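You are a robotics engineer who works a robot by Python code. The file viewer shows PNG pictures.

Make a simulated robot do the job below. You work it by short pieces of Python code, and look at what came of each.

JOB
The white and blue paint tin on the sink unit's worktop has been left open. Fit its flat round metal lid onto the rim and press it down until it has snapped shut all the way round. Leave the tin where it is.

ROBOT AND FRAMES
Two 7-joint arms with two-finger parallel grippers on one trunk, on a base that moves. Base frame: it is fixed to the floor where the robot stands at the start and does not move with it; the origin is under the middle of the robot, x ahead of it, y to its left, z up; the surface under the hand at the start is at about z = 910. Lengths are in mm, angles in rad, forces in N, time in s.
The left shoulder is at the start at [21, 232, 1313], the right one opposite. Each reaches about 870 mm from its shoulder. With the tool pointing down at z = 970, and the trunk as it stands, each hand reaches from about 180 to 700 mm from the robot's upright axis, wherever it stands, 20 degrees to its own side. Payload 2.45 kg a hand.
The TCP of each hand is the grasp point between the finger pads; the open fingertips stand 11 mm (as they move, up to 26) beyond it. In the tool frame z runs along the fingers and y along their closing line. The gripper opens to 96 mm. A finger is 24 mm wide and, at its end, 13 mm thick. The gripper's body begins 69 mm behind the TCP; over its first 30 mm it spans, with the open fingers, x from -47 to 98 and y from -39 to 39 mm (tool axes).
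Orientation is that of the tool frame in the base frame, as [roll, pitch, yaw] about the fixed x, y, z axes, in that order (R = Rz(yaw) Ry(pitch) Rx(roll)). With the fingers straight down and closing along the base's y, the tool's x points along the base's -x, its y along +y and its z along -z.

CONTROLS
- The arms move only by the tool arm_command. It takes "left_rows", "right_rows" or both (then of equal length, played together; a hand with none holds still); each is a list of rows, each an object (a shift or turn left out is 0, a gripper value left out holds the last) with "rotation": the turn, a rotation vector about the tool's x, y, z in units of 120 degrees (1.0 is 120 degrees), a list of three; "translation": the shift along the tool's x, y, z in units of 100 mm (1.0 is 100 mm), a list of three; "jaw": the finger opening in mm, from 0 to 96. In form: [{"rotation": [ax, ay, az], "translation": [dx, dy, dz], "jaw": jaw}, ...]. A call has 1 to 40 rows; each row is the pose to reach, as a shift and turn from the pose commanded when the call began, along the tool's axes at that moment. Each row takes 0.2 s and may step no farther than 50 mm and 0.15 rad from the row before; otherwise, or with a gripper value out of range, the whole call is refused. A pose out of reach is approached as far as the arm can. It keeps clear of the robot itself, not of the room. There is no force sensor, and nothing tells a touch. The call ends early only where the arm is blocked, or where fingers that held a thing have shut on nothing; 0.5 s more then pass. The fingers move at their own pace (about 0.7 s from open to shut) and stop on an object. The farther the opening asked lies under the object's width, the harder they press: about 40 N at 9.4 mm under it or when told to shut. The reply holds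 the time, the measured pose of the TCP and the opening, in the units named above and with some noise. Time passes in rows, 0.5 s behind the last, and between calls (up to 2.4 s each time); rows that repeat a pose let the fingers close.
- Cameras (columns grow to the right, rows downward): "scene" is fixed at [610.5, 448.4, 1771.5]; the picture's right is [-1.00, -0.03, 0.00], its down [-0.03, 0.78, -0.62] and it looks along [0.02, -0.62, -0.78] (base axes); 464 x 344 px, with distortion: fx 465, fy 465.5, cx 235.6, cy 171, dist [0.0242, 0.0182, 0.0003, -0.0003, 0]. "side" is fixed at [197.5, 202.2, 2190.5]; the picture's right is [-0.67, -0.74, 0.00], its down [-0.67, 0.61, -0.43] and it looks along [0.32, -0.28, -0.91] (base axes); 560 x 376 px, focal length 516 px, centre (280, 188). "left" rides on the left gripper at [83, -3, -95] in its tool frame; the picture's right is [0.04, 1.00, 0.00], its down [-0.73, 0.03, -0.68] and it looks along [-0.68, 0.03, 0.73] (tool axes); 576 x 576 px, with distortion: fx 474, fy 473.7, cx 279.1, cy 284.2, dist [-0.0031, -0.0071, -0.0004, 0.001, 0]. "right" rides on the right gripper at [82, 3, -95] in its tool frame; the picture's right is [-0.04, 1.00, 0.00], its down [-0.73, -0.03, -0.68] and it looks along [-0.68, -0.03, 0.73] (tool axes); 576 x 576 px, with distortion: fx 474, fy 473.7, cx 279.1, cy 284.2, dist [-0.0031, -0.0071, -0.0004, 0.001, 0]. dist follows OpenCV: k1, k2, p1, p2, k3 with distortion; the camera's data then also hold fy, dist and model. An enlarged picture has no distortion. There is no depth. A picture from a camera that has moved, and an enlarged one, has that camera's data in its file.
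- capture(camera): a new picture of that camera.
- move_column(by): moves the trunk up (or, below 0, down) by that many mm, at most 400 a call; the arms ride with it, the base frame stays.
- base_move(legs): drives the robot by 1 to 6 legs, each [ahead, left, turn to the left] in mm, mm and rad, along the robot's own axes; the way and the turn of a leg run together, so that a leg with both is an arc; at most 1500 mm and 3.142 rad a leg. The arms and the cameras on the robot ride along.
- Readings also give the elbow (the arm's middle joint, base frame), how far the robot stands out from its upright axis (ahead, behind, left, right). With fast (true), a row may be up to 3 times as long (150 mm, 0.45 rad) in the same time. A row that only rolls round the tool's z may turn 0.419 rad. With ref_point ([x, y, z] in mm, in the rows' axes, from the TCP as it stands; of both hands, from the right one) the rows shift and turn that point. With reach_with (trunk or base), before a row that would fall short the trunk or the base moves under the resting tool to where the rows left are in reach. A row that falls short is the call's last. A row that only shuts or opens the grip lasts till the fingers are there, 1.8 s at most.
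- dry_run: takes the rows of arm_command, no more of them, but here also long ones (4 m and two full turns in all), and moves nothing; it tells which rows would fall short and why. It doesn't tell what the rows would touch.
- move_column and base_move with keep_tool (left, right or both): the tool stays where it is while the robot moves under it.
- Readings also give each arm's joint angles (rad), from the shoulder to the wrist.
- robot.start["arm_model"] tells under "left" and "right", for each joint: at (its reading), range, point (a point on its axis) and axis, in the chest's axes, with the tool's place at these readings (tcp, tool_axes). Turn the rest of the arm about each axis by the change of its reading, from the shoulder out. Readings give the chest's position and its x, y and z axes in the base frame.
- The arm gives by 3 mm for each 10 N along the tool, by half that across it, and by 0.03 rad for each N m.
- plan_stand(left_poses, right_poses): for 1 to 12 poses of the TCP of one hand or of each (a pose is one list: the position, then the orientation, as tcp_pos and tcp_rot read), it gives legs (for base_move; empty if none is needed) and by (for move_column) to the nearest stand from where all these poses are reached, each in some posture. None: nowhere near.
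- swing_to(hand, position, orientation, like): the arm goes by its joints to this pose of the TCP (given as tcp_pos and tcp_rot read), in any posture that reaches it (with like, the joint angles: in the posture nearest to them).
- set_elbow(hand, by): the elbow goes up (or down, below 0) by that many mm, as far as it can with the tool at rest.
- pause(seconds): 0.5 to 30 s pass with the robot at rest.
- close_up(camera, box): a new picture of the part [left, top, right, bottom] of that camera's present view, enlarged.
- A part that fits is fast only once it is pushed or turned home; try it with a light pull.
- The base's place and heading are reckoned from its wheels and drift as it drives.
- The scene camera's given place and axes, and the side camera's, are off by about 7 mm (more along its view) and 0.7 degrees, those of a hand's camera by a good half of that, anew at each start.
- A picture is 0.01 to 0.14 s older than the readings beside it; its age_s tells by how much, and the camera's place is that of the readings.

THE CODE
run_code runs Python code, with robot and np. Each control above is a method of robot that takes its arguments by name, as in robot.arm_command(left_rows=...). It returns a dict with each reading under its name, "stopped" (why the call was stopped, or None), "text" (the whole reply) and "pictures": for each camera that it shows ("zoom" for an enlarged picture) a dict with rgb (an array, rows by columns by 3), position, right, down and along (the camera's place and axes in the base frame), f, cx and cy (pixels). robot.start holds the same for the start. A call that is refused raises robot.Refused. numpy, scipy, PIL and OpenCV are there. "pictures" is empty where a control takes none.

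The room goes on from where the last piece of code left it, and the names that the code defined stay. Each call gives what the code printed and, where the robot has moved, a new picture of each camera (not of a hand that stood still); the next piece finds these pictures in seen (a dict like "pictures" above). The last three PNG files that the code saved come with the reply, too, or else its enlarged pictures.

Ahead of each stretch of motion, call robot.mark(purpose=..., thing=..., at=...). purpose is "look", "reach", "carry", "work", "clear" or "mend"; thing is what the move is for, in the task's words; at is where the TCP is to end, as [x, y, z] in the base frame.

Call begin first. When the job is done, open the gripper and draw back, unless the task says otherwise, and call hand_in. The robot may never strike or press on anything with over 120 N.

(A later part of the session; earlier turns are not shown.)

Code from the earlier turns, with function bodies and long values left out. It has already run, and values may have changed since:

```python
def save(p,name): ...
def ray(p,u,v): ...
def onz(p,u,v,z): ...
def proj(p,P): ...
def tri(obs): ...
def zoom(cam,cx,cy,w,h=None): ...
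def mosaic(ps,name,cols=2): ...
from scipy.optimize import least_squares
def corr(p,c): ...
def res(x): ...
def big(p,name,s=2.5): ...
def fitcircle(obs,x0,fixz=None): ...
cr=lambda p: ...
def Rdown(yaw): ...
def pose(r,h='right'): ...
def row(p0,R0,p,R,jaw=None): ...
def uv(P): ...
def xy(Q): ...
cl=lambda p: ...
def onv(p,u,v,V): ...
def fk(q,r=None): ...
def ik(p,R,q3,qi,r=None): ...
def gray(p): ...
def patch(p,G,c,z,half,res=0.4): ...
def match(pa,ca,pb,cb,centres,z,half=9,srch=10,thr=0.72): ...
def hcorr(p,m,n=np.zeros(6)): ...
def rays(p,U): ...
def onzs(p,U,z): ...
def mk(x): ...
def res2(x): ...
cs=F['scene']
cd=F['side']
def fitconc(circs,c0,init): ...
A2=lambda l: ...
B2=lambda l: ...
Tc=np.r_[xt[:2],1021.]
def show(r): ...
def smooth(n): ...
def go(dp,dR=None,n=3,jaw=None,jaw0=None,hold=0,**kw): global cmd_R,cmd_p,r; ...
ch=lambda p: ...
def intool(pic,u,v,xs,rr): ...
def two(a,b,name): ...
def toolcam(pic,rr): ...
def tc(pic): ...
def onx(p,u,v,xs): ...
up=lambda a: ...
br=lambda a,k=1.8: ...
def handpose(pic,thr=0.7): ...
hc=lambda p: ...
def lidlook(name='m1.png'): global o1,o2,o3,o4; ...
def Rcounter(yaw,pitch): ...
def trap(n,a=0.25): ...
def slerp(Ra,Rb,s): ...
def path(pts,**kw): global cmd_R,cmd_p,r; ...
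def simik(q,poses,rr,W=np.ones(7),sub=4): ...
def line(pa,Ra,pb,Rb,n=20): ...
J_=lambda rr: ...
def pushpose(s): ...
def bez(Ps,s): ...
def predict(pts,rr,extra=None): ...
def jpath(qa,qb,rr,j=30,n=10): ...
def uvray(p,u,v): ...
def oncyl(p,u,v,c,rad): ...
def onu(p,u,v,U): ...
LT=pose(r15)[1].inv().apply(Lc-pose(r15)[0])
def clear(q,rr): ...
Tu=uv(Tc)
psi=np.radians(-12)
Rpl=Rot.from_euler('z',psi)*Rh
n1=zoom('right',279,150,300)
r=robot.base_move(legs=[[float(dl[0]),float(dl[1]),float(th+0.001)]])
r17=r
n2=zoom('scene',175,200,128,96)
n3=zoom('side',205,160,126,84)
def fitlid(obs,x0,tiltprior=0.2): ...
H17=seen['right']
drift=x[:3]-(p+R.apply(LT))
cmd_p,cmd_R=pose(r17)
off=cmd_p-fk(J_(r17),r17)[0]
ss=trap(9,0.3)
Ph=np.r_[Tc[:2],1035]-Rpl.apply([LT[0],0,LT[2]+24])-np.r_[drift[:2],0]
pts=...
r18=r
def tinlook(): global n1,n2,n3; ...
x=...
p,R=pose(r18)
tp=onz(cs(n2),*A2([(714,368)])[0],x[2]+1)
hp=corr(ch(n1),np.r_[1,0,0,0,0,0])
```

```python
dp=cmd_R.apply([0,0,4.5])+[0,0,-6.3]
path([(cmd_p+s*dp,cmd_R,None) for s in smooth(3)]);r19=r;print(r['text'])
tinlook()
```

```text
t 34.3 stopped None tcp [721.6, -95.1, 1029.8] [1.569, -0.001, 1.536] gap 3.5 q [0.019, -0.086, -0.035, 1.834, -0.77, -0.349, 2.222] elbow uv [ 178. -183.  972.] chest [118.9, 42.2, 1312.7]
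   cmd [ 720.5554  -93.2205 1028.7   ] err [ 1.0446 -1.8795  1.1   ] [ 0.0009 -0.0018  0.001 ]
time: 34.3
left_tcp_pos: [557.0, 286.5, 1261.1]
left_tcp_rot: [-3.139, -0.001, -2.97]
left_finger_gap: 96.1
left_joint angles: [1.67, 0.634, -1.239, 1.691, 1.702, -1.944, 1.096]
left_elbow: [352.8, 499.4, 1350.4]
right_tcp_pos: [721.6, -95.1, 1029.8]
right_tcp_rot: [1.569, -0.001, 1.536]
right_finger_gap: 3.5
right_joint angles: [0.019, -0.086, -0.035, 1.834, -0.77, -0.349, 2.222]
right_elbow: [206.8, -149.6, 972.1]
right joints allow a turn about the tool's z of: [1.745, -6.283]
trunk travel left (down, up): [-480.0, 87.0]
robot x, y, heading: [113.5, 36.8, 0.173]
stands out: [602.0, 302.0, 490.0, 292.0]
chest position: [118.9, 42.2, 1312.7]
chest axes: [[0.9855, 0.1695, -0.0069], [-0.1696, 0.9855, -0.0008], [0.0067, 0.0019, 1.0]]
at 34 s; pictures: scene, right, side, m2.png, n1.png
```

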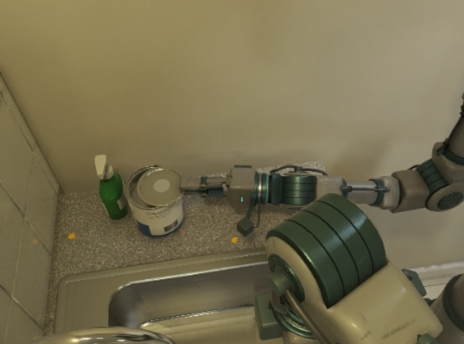

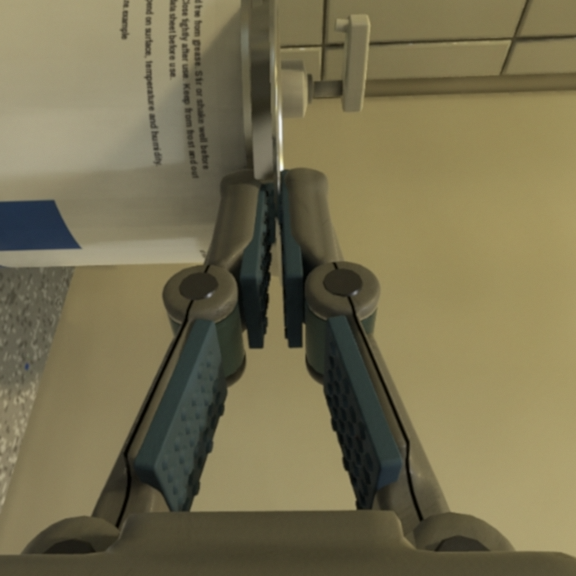

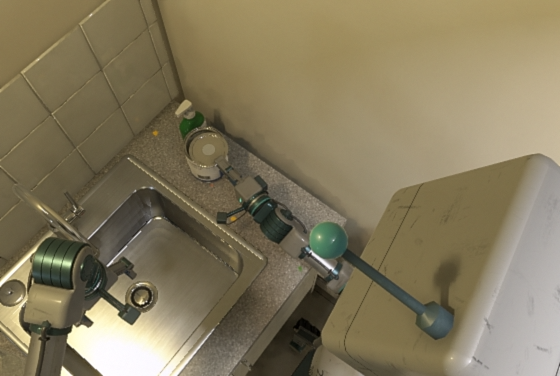

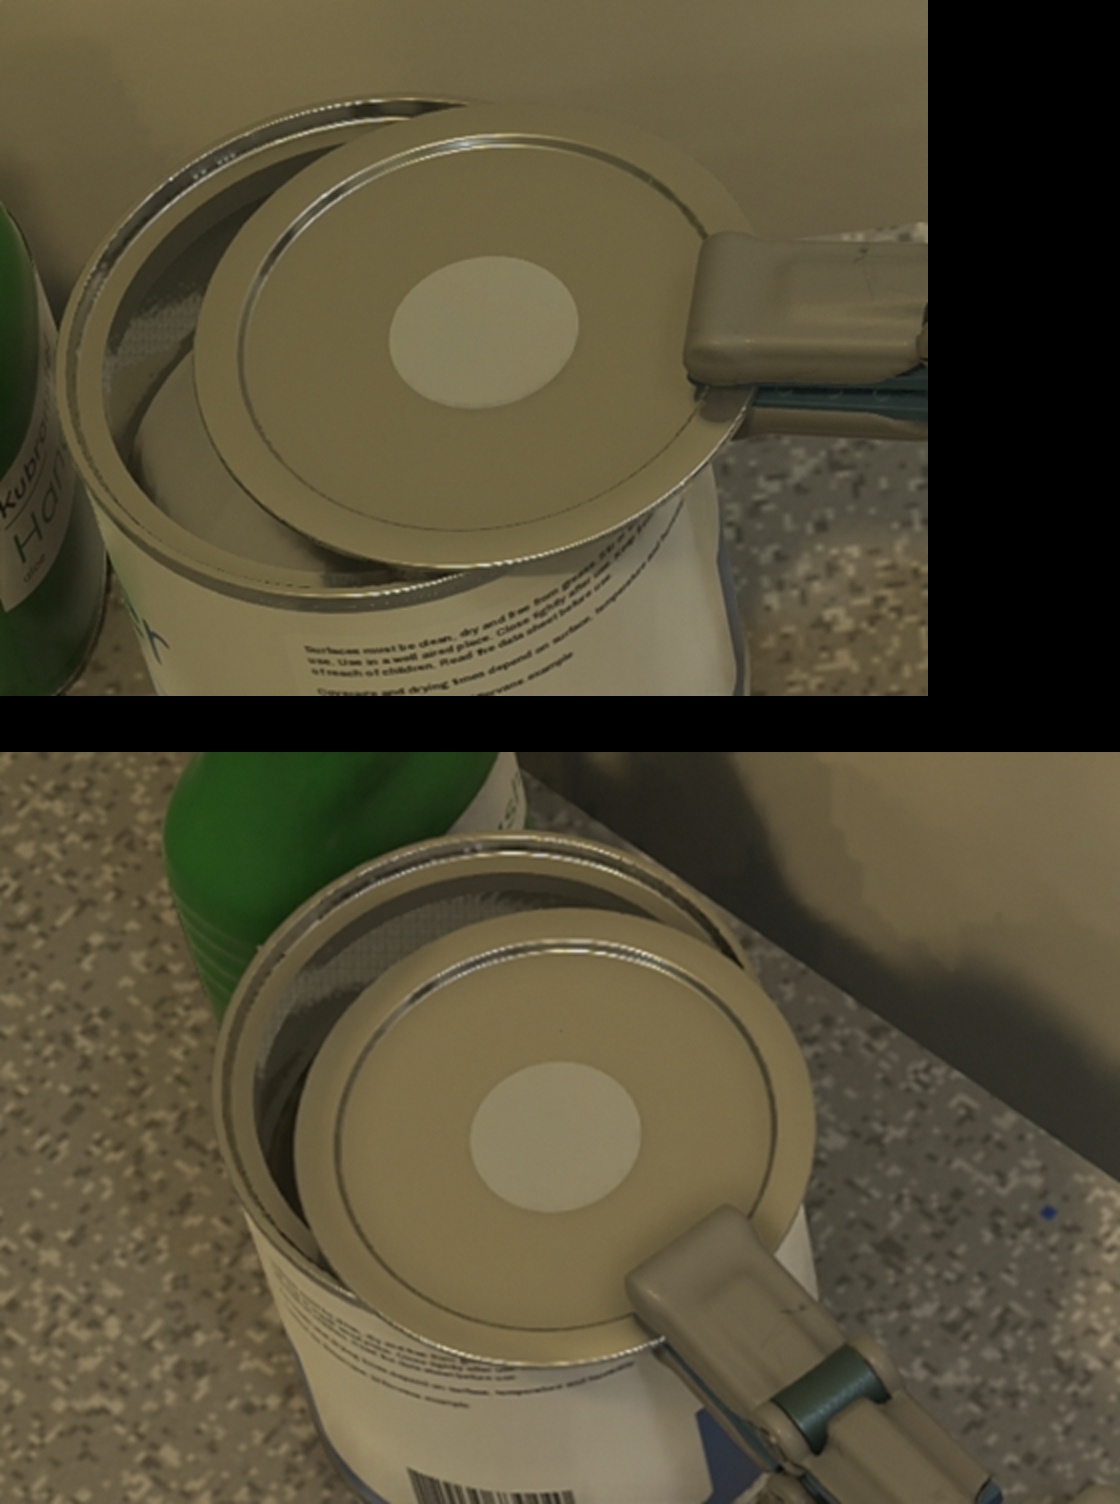

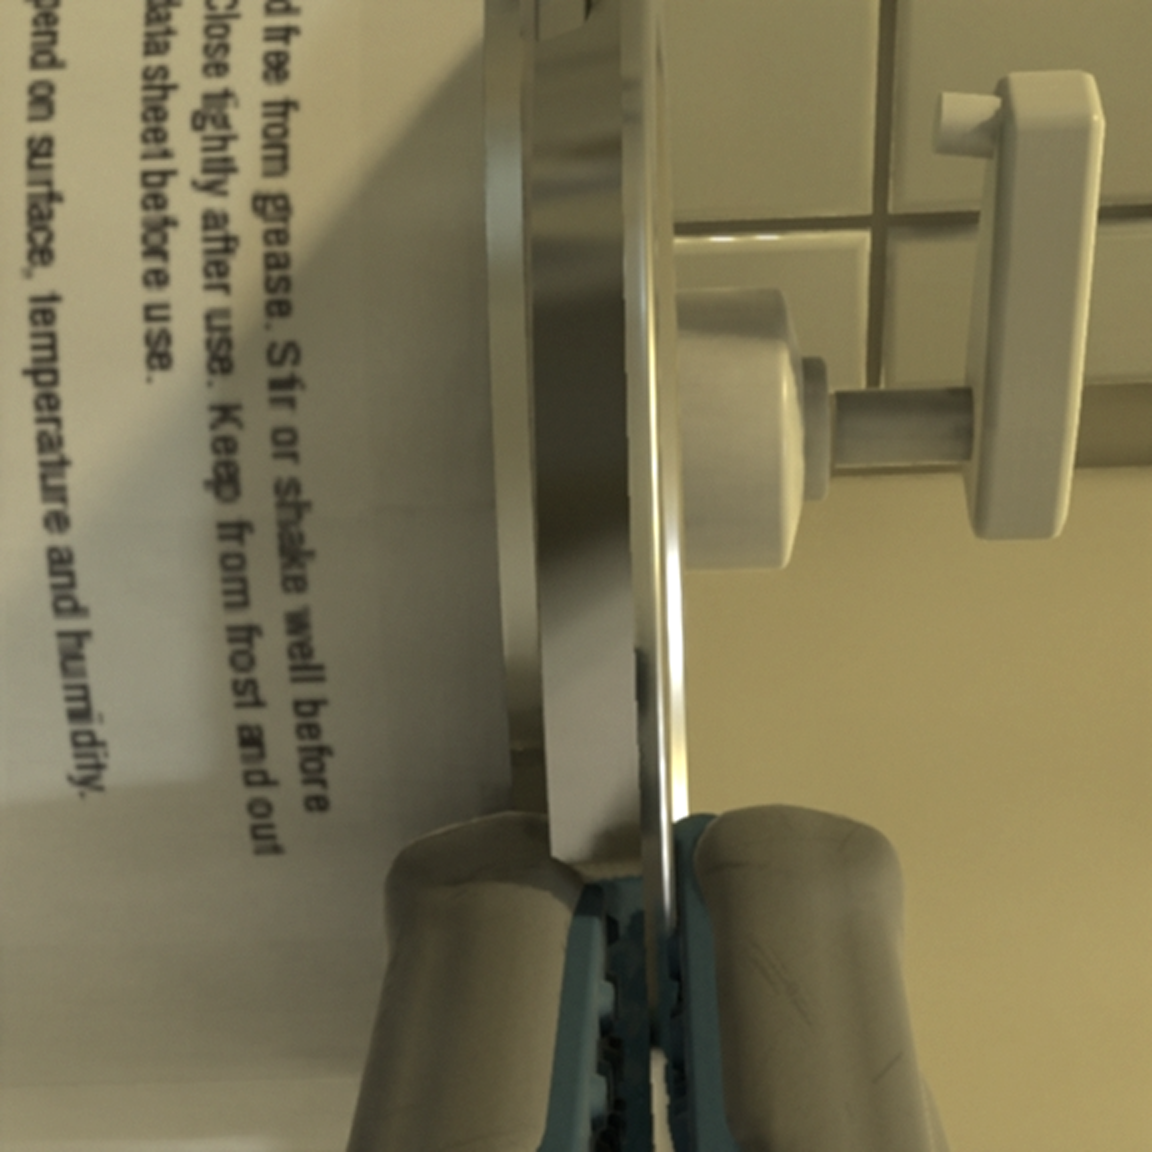

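```python
robot.mark(purpose='clear',thing='flat round metal lid',at=[float(a) for a in cmd_p-cmd_R.apply([0,0,18])])
path([(cmd_p,cmd_R,16)]);r20=r
tinlook()
```

```text
t 34.8 stopped None tcp [722.4, -94.7, 1027.9] [1.571, 0.001, 1.536] gap 16.1 q [0.019, -0.087, -0.035, 1.833, -0.771, -0.349, 2.22] elbow uv [ 178. -183.  972.] chest [119.0, 42.2, 1312.7]
   cmd [ 720.5554  -93.2205 1028.7   ] err [ 1.8446 -1.4795 -0.8   ] [-0.001   0.0002  0.001 ]
at 35 s; pictures: scene, right, side, m2.png, n1.png
```

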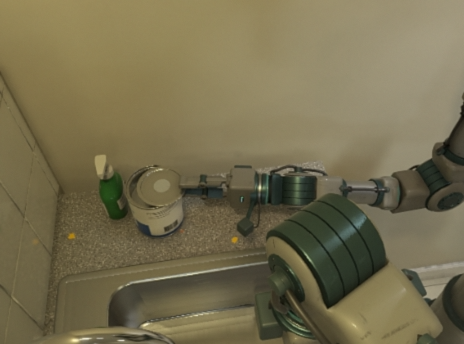

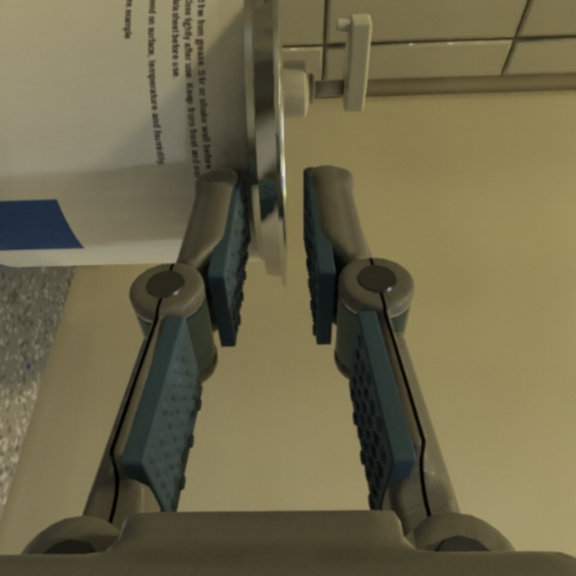

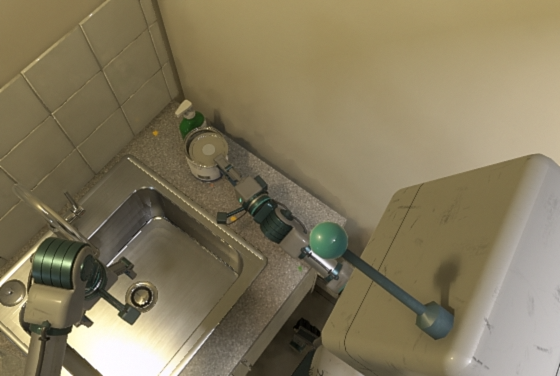

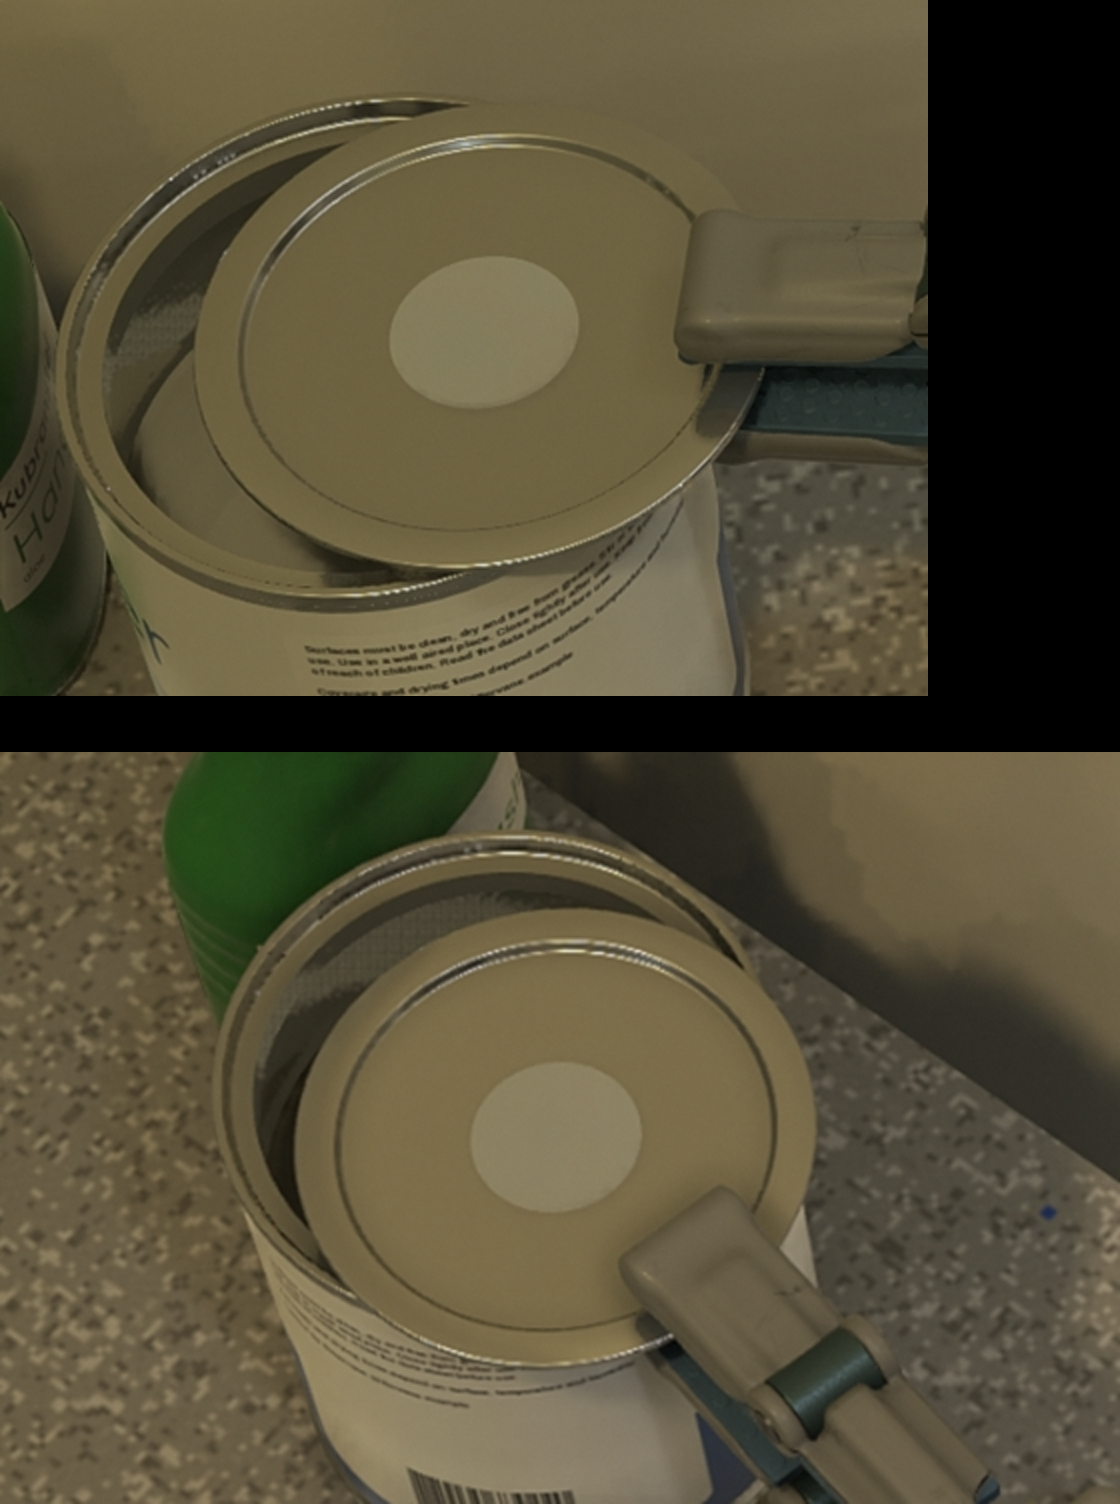

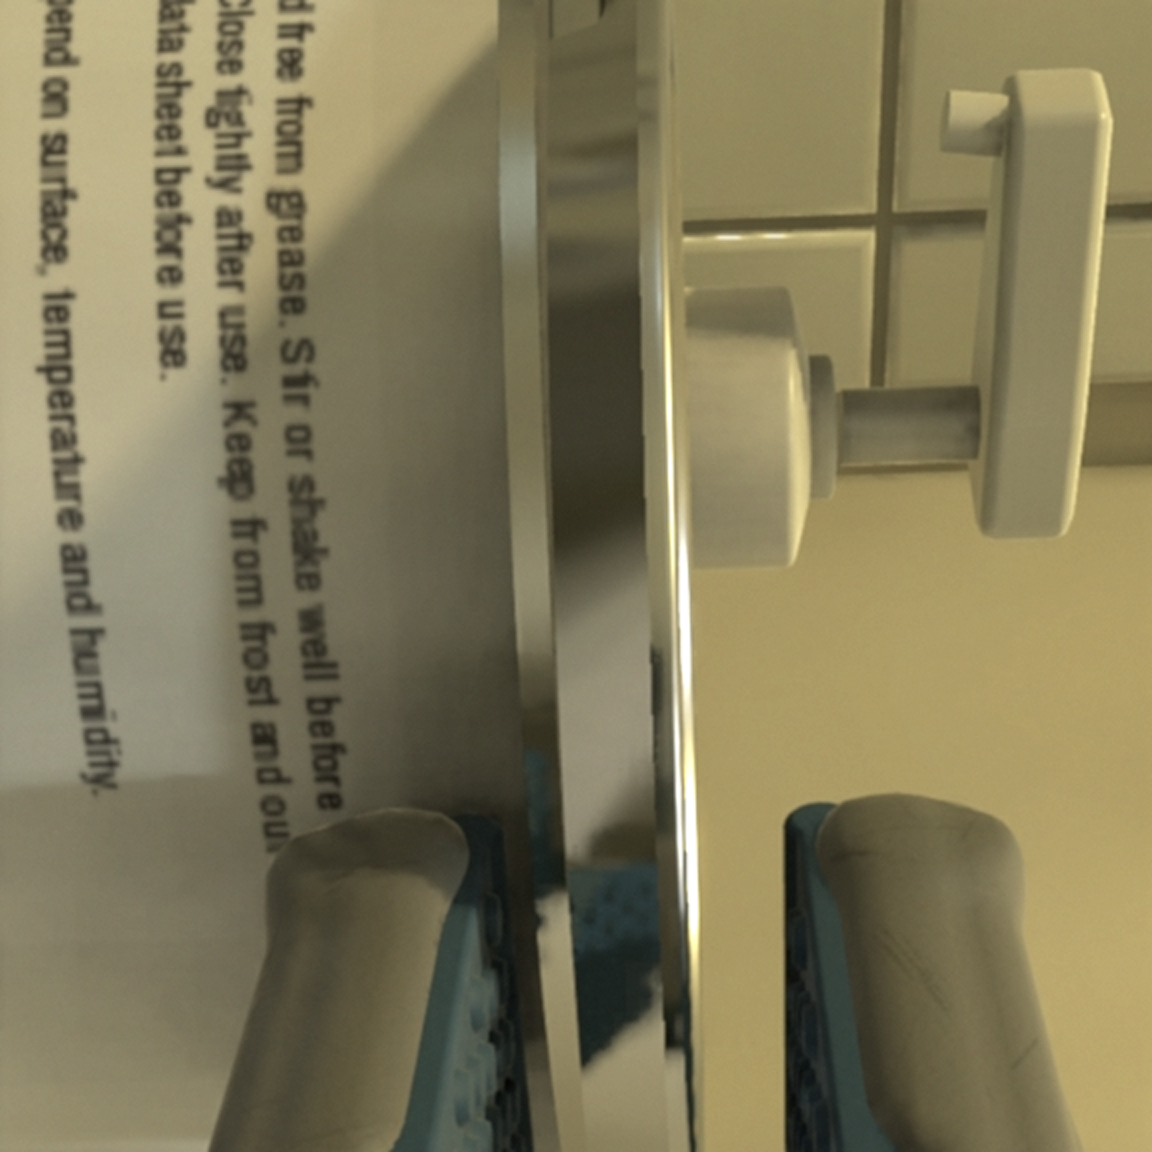

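```python
x=fitlid([(cs(n2),A2([(194,360),(450,568),(700,470),(270,515)]),49.4,0),(cs(n2),A2([(238,355),(505,134),(460,531)]),42.05,0),(cs(n2),A2([(389,339),(580,325),(493,255),(476,409)]),16.24,1.45),
(cd(n3),B2([(295,1150),(817,1122),(572,908),(548,1365)]),49.4,0),(cd(n3),B2([(334,1148),(778,1122),(567,938),(547,1331)]),42.05,0),(cd(n3),B2([(470,1141),(642,1133),(561,1061),(552,1213)]),16.24,1.45)],[780,-94,1029])
print('lid rel tin in tool axes',cmd_R.inv().apply(x[:3]-Tc));xl20=x
d=cmd_R.apply
pts=[(cmd_p+d(v),cmd_R,None) for v in([0,0,-3],[0,0,-10],[0,1,-17],[0,6,-20],[0,14,-20],[0,19.5,-19],[0,21,-18])]
predict(pts[-1:],r20)
robot.mark(purpose='reach',thing='flat round metal lid',at=[float(a) for a in pts[-1][0]])
path(pts);r21=r
tinlook()
```

```text
lid uv [ 755.45 -228.86 1027.76] rel tin [-19.37   3.74   6.76] normal uv [0.0041 0.0109 1.    ] sd [0.102 0.12  0.219 0.005 0.003] rms 0.223
lid rel tin in tool axes [ -0.3652   6.7582 -19.7219]
Traceback (most recent call last):
  File "code51", line 7, in <module>
    predict(pts[-1:],r20)
    ~~~~~~~^^^^^^^^^^^^^^
  File "code37", line 21, in predict
    o=fk(q,rr);cs_=np.array([uv(P+R.apply([a,b*(j/2+13),27])) for a in(-12,12) for b in(-1,1)]);lo=cs_[cs_[:,2].argmin()]
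                                                ~^~
TypeError: unsupported operand type(s) for /: 'NoneType' and 'int'
at 35 s; pictures: none, as the robot has not moved
```

```python
pts=[(P,R,16) for P,R,_ in pts]
predict(pts[-1:],r20)
robot.mark(purpose='reach',thing='flat round metal lid',at=[float(a) for a in pts[-1][0]])
path(pts);r21=r
n2=zoom('scene',165,187,80,60);n3=zoom('side',209,149,84,56);two(n2,n3,'m2.png')
n1=zoom('right',200,170,130);big(br(n1,1.3),'n1.png',2)
```

```text
[-0.01 -0.06 -0.08  1.93 -0.73 -0.44  2.19] elbow [ 163. -190.  971.] wrist [ 470. -171. 1052.] low tip [ 700. -230. 1029.] cam [ 618. -100. 1050.]
t 36.5 stopped None tcp [703.8, -93.4, 1048.4] [1.571, 0.001, 1.536] gap 16.1 q [-0.016, -0.066, -0.072, 1.937, -0.719, -0.426, 2.173] elbow uv [ 163. -188.  972.] chest [118.8, 42.2, 1312.7]
   cmd [ 702.567   -92.5766 1049.7   ] err [ 1.233  -0.8234 -1.3   ] [-0.001   0.0002  0.001 ]
at 37 s; pictures: scene, right, side, m2.png, n1.png
```

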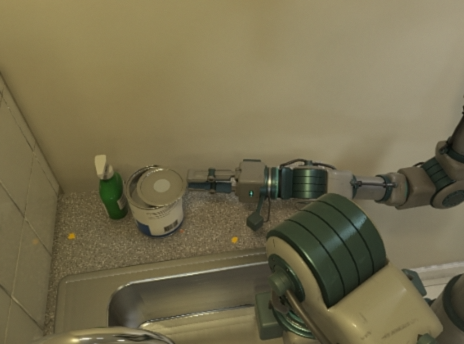

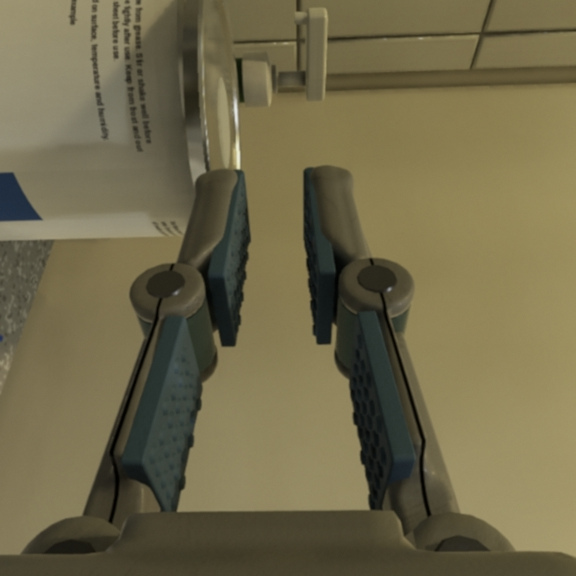

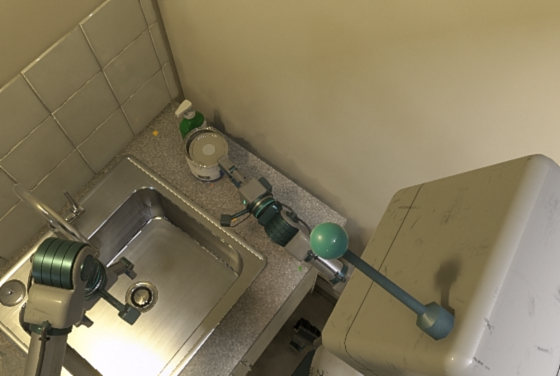

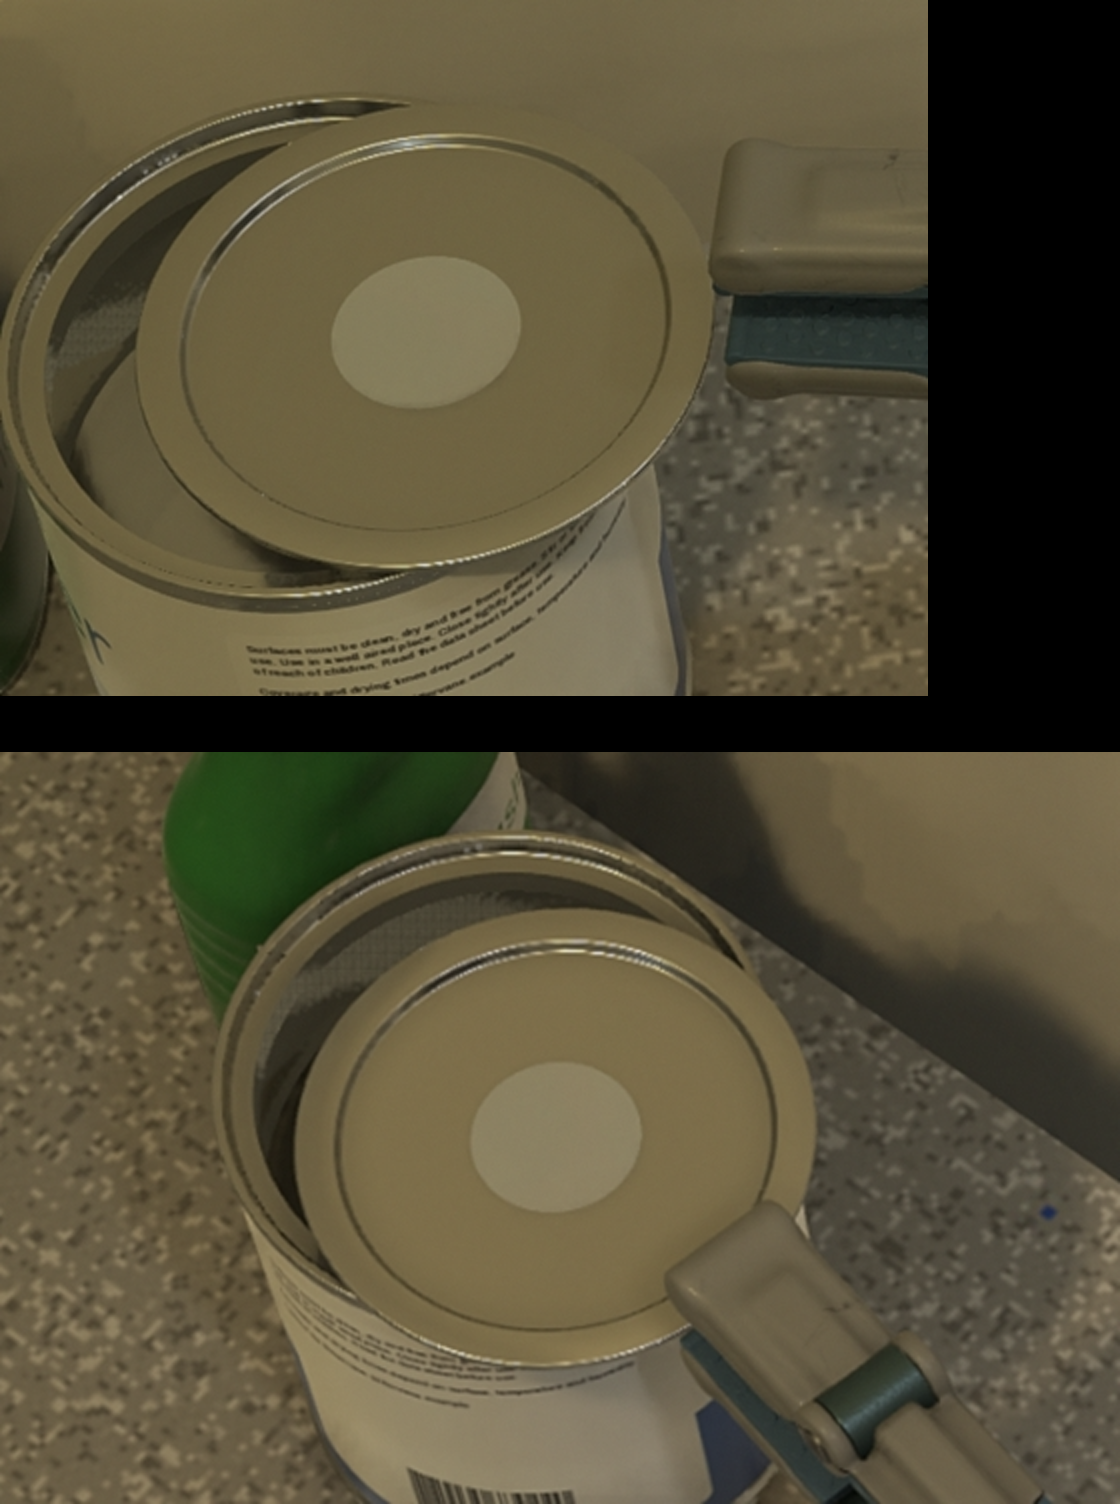

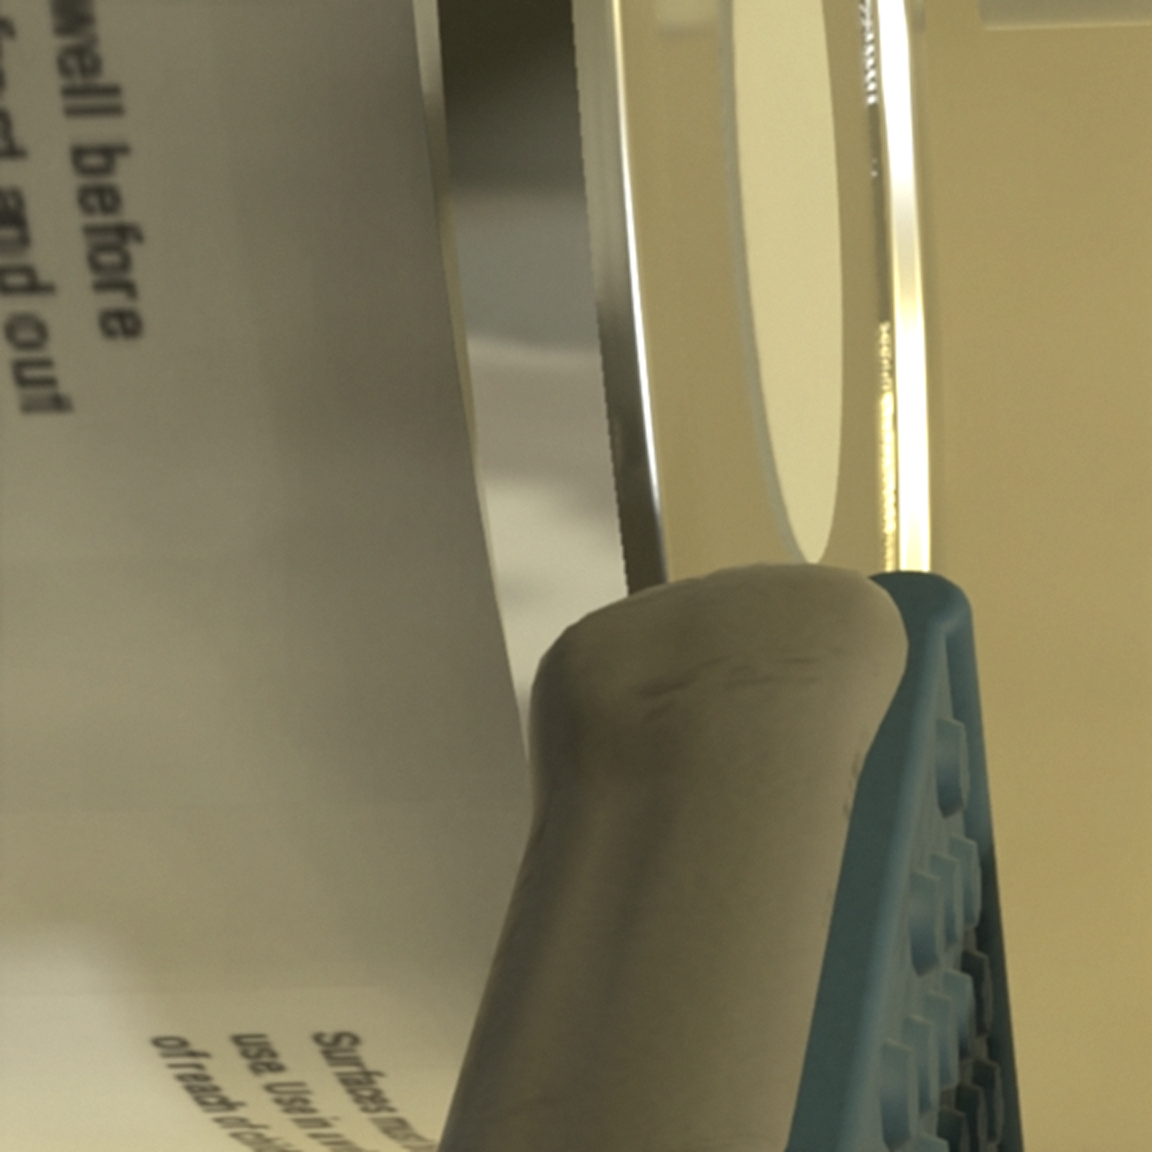

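```python
t_=tc(n1)
print('finger bottom',onx(t_,265,385,10.5),onx(t_,265,385,12.5),'lip',onx(t_,935/2,612/2,11.2))
def oncylt(p,u,v,cx,cz,rad,sgn=-1):
    o,d=ray(p,u,v);oo=np.array([o[0]-cx,o[2]-cz]);dd=d[[0,2]];a=dd@dd;b=oo@dd;c=oo@oo-rad**2
    return o+d*(-b+sgn*np.sqrt(max(0,b*b-a*c)))/a
for cz in(80.5,82):print('lid top',oncylt(t_,330,260,0,cz,49.4),oncylt(t_,309,20,0,cz,49.4),'plug bottom',oncylt(t_,256,340,0,cz,46),oncylt(t_,221,50,0,cz,46))
tp=onz(cs(n2),*A2([(725,356)])[0],xl20[2]+10);print('lower lip corner rel lid',cmd_R.inv().apply(tp-xl20))
tp=onz(cd(n3),*B2([(681,1340)])[0],xl20[2]+10);print('lower lip corner rel lid',cmd_R.inv().apply(tp-xl20))
```

```text
finger bottom [ 10.5    -20.4907  17.1947] [ 12.5    -19.7281  13.9017] lip [11.2    -8.8255 24.4566]
lid top [ 10.4755 -18.2906  32.2235] [ 24.0943 -18.2829  37.3743] plug bottom [  3.4328 -24.5779  34.6283] [ 21.3971 -24.606   39.7794]
lid top [  9.7559 -18.5407  33.5729] [ 23.5972 -18.5009  38.6003] plug bottom [  2.5958 -24.9131  36.0733] [ 20.881  -24.881   41.0124]
Traceback (most recent call last):
  File "code53", line 8, in <module>
    tp=onz(cs(n2),*A2([(725,356)])[0],xl20[2]+10);print('lower lip corner rel lid',cmd_R.inv().apply(tp-xl20))
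                                                                                                     ~~^~~~~
ValueError: operands could not be broadcast together with shapes (3,) (5,)
at 37 s; pictures: none, as the robot has not moved
```

```python
for pc,U in((cs(n2),A2([(725,356)])[0]),(cd(n3),B2([(681,1340)])[0])):print('lip corner rel lid',cmd_R.inv().apply(onz(pc,*U,xl20[2]+10)-xl20[:3]))
dp=cmd_R.apply([0.3,0,24])
robot.mark(purpose='work',thing='flat round metal lid',at=[float(a) for a in cmd_p+dp])
path([(cmd_p+s*dp,cmd_R,None) for s in trap(8,0.3)]);r22=r
n2=zoom('scene',157,187,72,54);n3=zoom('side',206,146,72,48);two(n2,n3,'m2.png')
n1=zoom('right',215,110,220);big(br(n1,1.3),'n1.png',2)
```

```text
lip corner rel lid [ 10.9824  10.     -54.1062]
lip corner rel lid [ 10.9641  10.     -54.9654]
t 38.3 stopped None tcp [726.9, -95.2, 1048.0] [1.569, 0.001, 1.536] gap 16.1 q [0.051, -0.051, -0.068, 1.864, -0.723, -0.424, 2.197] elbow uv [ 187. -193.  971.] chest [119.6, 41.9, 1311.4]
   cmd [ 726.5623  -93.1353 1049.7   ] err [ 0.3377 -2.0647 -1.7   ] [-0.0011 -0.0018  0.001 ]
at 38 s; pictures: scene, right, side, m2.png, n1.png
```

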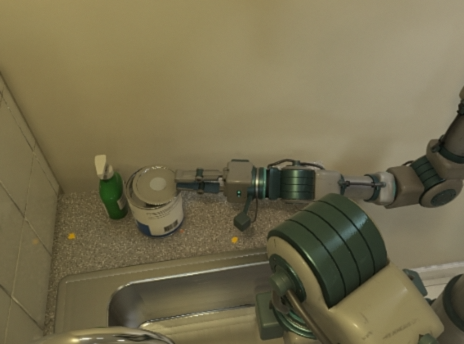

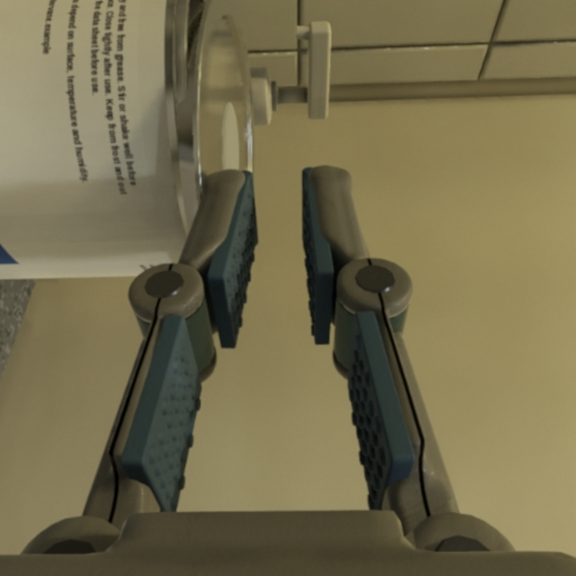

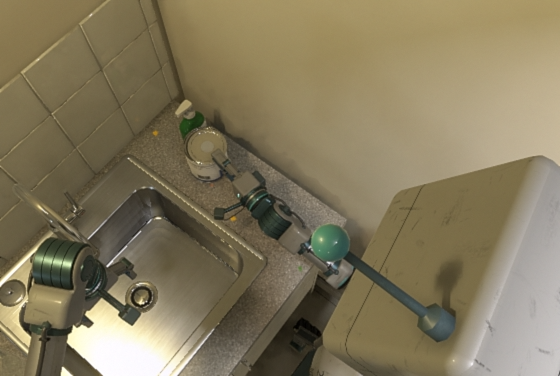

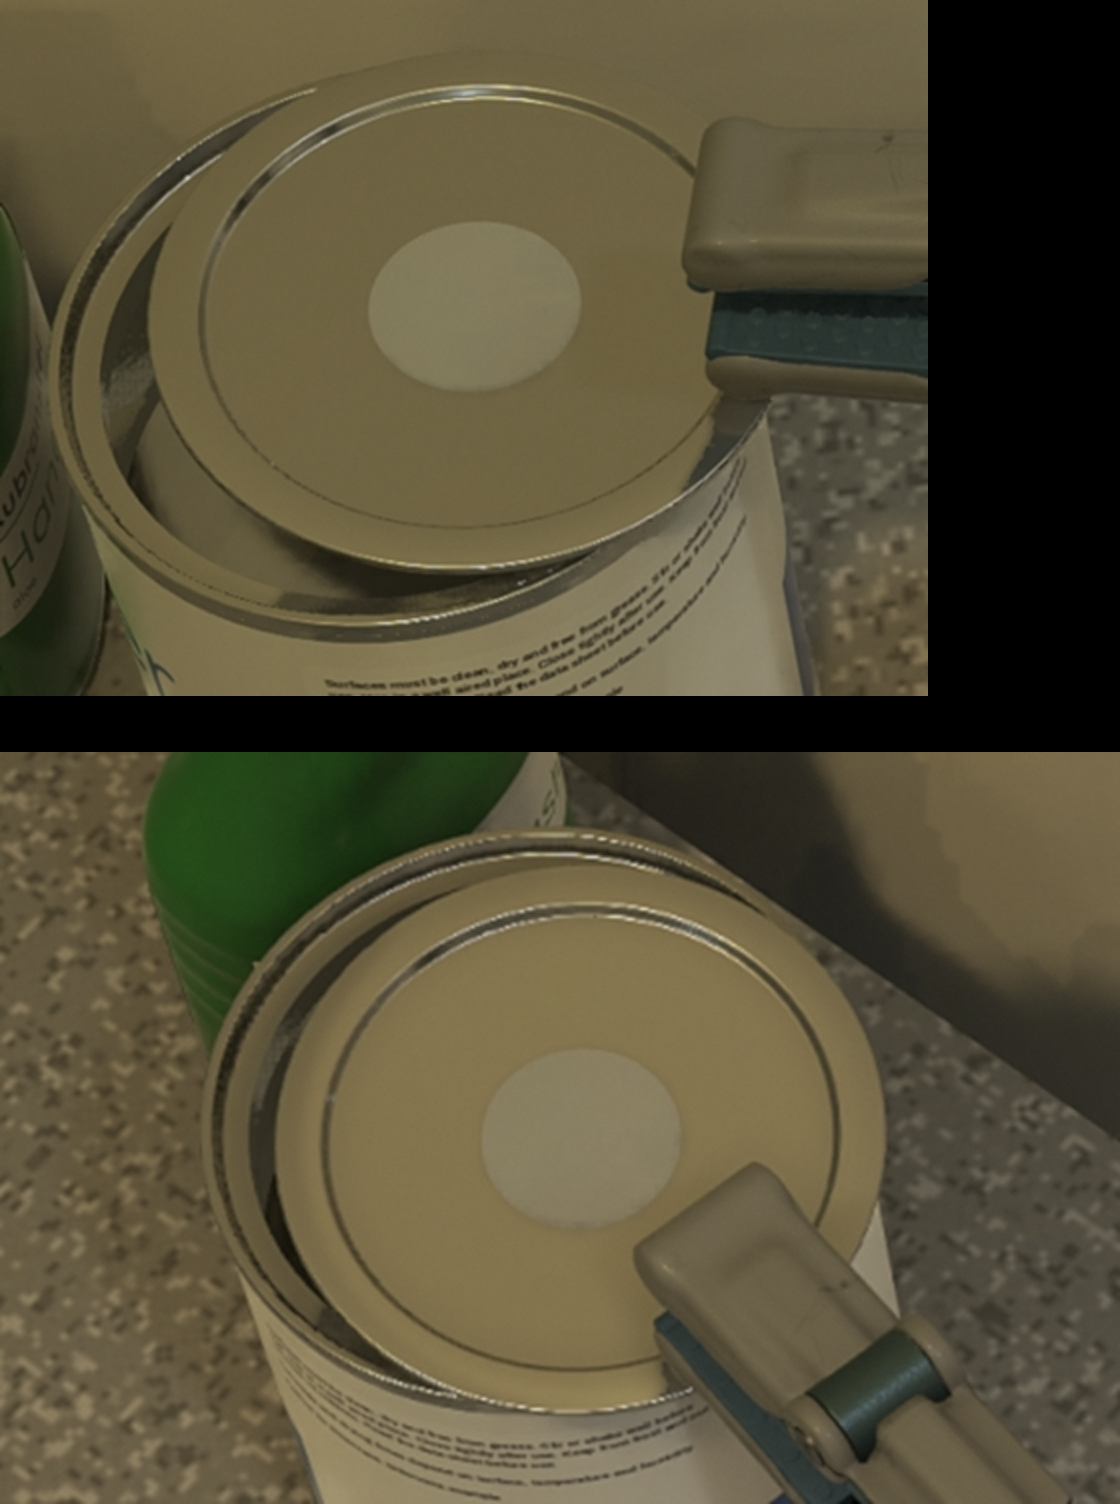

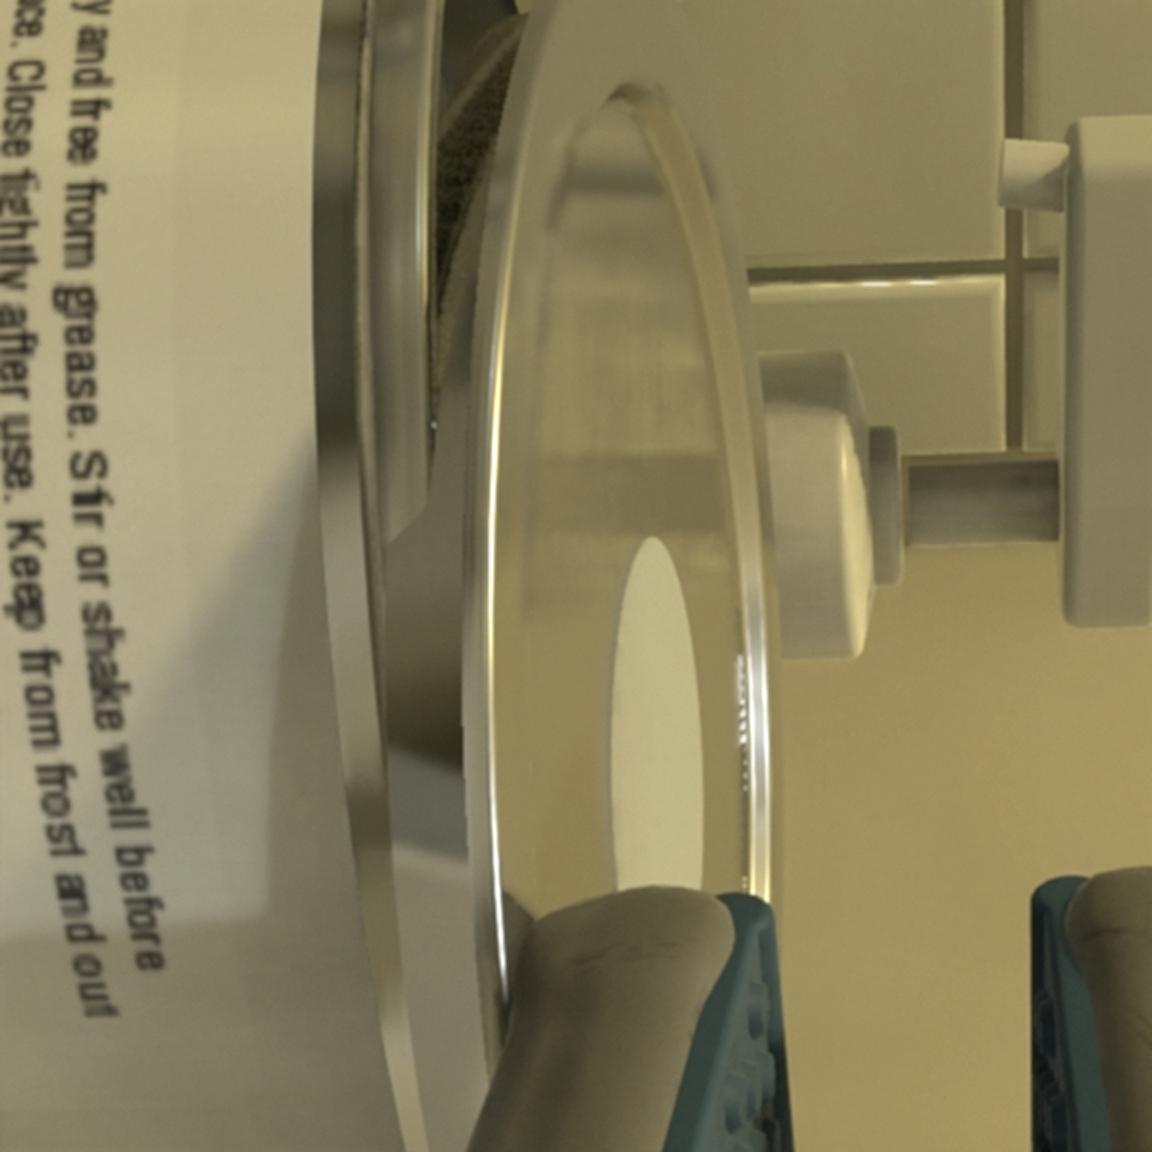

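```python
x=fitlid([(cs(n2),A2([(149,320),(490,50),(455,570),(700,478),(250,505)]),49.4,0),(cs(n2),A2([(198,320),(490,84),(465,528)]),42.05,0),(cs(n2),A2([(369,311),(581,301),(482,221),(468,392)]),16.24,1.45),
(cd(n3),B2([(275,1145),(886,1130),(590,864),(578,1412)]),49.4,0),(cd(n3),B2([(321,1145),(841,1130),(587,902),(578,1370)]),42.05,0),(cd(n3),B2([(481,1140),(682,1135),(584,1048),(579,1228)]),16.24,1.45)],[790,-94,1031])
print('lid rel tin in tool axes',cmd_R.inv().apply(x[:3]-Tc));xl22=x
print('tin',fitcircle([(cs(n2),A2([(49,385),(360,626),(150,180),(180,573)])),(cd(n3),B2([(201,1140),(550,827),(330,905),(300,1325)]))],[803,-95,1024.8,54],1024.8),Tc)
print(r22['text'])
```

```text
lid uv [ 762.31 -232.24 1031.  ] rel tin [-12.51   0.36  10.  ] normal uv [-0.0642  0.0201  1.    ] sd [0.102 0.12  0.207 0.005 0.003] rms 0.197
lid rel tin in tool axes [ -2.2471  10.001  -12.3114]
tin (array([ 802.8405,  -95.2172, 1024.8   ,   53.5157]), np.float64(0.6266009040497323)) [ 803.3575  -95.2225 1021.    ]
time: 38.3
left_tcp_pos: [556.6, 286.6, 1261.3]
left_tcp_rot: [-3.139, -0.001, -2.97]
left_finger_gap: 96.1
left_joint angles: [1.67, 0.634, -1.239, 1.691, 1.702, -1.944, 1.096]
left_elbow: [353.4, 499.9, 1352.0]
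right_tcp_pos: [726.9, -95.2, 1048.0]
right_tcp_rot: [1.569, 0.001, 1.536]
right_finger_gap: 16.1
right_joint angles: [0.051, -0.051, -0.068, 1.864, -0.723, -0.424, 2.197]
right_elbow: [217.4, -158.3, 970.9]
right joints allow a turn about the tool's z of: [1.571, -6.283]
trunk travel left (down, up): [-480.0, 87.0]
robot x, y, heading: [113.5, 36.8, 0.173]
stands out: [609.0, 302.0, 490.0, 290.0]
chest position: [119.6, 41.9, 1311.4]
chest axes: [[0.9855, 0.1695, -0.0064], [-0.1695, 0.9855, -0.0009], [0.0062, 0.0019, 1.0]]
at 38 s; pictures: none, as the robot has not moved
```

```python
tipc=np.array([0,0,28.])
T0=uv(cmd_p+cmd_R.apply(tipc));print(T0,'true tip u about',Tu[0]+(-19.7-54.5+1.4+23.1)*np.cos(psi))
T1=np.array([Tu[0]-12.5-2,Tu[1]+1,1028+14])
for yend in(-30,-50,-70):
    N=16;ss=trap(N,0.2);sr=np.r_[0,trap(N-1,0.15)];pts=[]
    Rv=Rcounter(np.radians(yend),0)
    for s,t in zip(ss,sr):
        R=slerp(cmd_R,Rv,t);T=bez([T0,T0+[0,0,25],T1+[0,0,30],T1],s)
        pts.append((xy(T)-R.apply(tipc),R,16 if t==0 else 0))
    print(yend,max((a[1]*b[1].inv()).magnitude() for a,b in zip(pts[1:],pts[:-1])))
    qs=simik(J_(r22),[(P,R) for P,R,_ in pts],r22)
    print([int(uv(fk(q,r22)[2][3])[1]) for q in qs],qs[-1].round(2))
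    if yend==-50: predict(pts,r22);pts50=pts
print(robot.dry_run(right_rows=[row(cmd_p,cmd_R,P,R,j) for P,R,j in pts50])['text'])
```

```text
[ 726.9294 -223.0978 1049.7   ] true tip u about 726.2067817708538
-30 0.1505393856053382
[-195, -211, -254, -302, -339, -365, -382, -390, -392, -389, -381, -369, -352, -332, -315, -308] [ 1.2   0.34 -0.75  0.91  0.85 -1.84  0.84]
-50 0.13806535760600636
[-195, -209, -245, -284, -311, -330, -342, -348, -349, -347, -342, -334, -323, -308, -296, -291] [ 1.15  0.27 -0.56  0.91  0.65 -1.9   1.12]
[ 0.05 -0.05 -0.07  1.87 -0.71 -0.44  2.19] elbow [ 187. -195.  972.] wrist [ 494. -176. 1053.] low tip [ 723. -235. 1030.] cam [ 642. -105. 1051.]
[ 0.06 -0.   -0.1   1.89 -0.65 -0.5   2.16] elbow [ 190. -210.  972.] wrist [ 493. -179. 1061.] low tip [ 728. -211. 1040.] cam [ 640. -106. 1055.]
[ 0.1   0.11 -0.16  1.94 -0.5  -0.65  2.09] elbow [ 200. -245.  975.] wrist [ 494. -187. 1083.] low tip [ 728. -212. 1044.] cam [ 637. -109. 1063.]
[ 0.16  0.23 -0.22  1.99 -0.3  -0.84  2.  ] elbow [ 220. -284.  986.] wrist [ 499. -199. 1114.] low tip [ 727. -213. 1047.] cam [ 634. -115. 1075.]
[ 0.24  0.31 -0.25  2.01 -0.12 -1.01  1.91] elbow [ 243. -312. 1000.] wrist [ 508. -211. 1144.] low tip [ 728. -214. 1050.] cam [ 634. -120. 1087.]
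[ 0.32  0.37 -0.26  2.    0.04 -1.16  1.83] elbow [ 268. -330. 1016.] wrist [ 522. -221. 1172.] low tip [ 729. -216. 1053.] cam [ 635. -126. 1098.]
[ 0.41  0.41 -0.28  1.96  0.19 -1.29  1.76] elbow [ 292. -342. 1033.] wrist [ 540. -229. 1198.] low tip [ 730. -217. 1054.] cam [ 637. -131. 1108.]
[ 0.51  0.43 -0.3   1.9   0.31 -1.41  1.69] elbow [ 317. -348. 1051.] wrist [ 561. -236. 1221.] low tip [ 732. -219. 1055.] cam [ 642. -136. 1118.]
[ 0.6   0.44 -0.32  1.82  0.41 -1.52  1.62] elbow [ 340. -350. 1069.] wrist [ 586. -242. 1241.] low tip [ 735. -221. 1055.] cam [ 648. -141. 1127.]
[ 0.7   0.43 -0.34  1.71  0.49 -1.62  1.54] elbow [ 363. -348. 1089.] wrist [ 613. -245. 1257.] low tip [ 737. -223. 1055.] cam [ 655. -146. 1134.]
[ 0.79  0.42 -0.38  1.59  0.56 -1.7   1.47] elbow [ 384. -343. 1109.] wrist [ 641. -247. 1269.] low tip [ 739. -225. 1053.] cam [ 663. -149. 1140.]
[ 0.88  0.39 -0.41  1.45  0.6  -1.77  1.39] elbow [ 403. -335. 1129.] wrist [ 671. -246. 1278.] low tip [ 741. -227. 1051.] cam [ 671. -152. 1144.]
[ 0.97  0.36 -0.46  1.29  0.63 -1.83  1.31] elbow [ 422. -323. 1151.] wrist [ 701. -244. 1281.] low tip [ 742. -229. 1048.] cam [ 680. -155. 1147.]
[ 1.06  0.32 -0.51  1.11  0.65 -1.88  1.22] elbow [ 439. -309. 1175.] wrist [ 731. -239. 1282.] low tip [ 742. -230. 1045.] cam [ 689. -156. 1149.]
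[ 1.13  0.29 -0.54  0.96  0.65 -1.9   1.15] elbow [ 450. -296. 1193.] wrist [ 750. -235. 1280.] low tip [ 743. -231. 1044.] cam [ 695. -156. 1150.]
[ 1.15  0.27 -0.56  0.91  0.65 -1.9   1.12] elbow [ 454. -291. 1199.] wrist [ 757. -233. 1279.] low tip [ 758. -249. 1043.] cam [ 697. -157. 1150.]
-70 0.12888356575876753
[-195, -207, -236, -265, -283, -294, -300, -303, -303, -302, -298, -294, -287, -279, -271, -268] [ 1.11  0.19 -0.34  0.91  0.42 -1.95  1.38]
every row is in reach
at 38 s; pictures: scene, side
```

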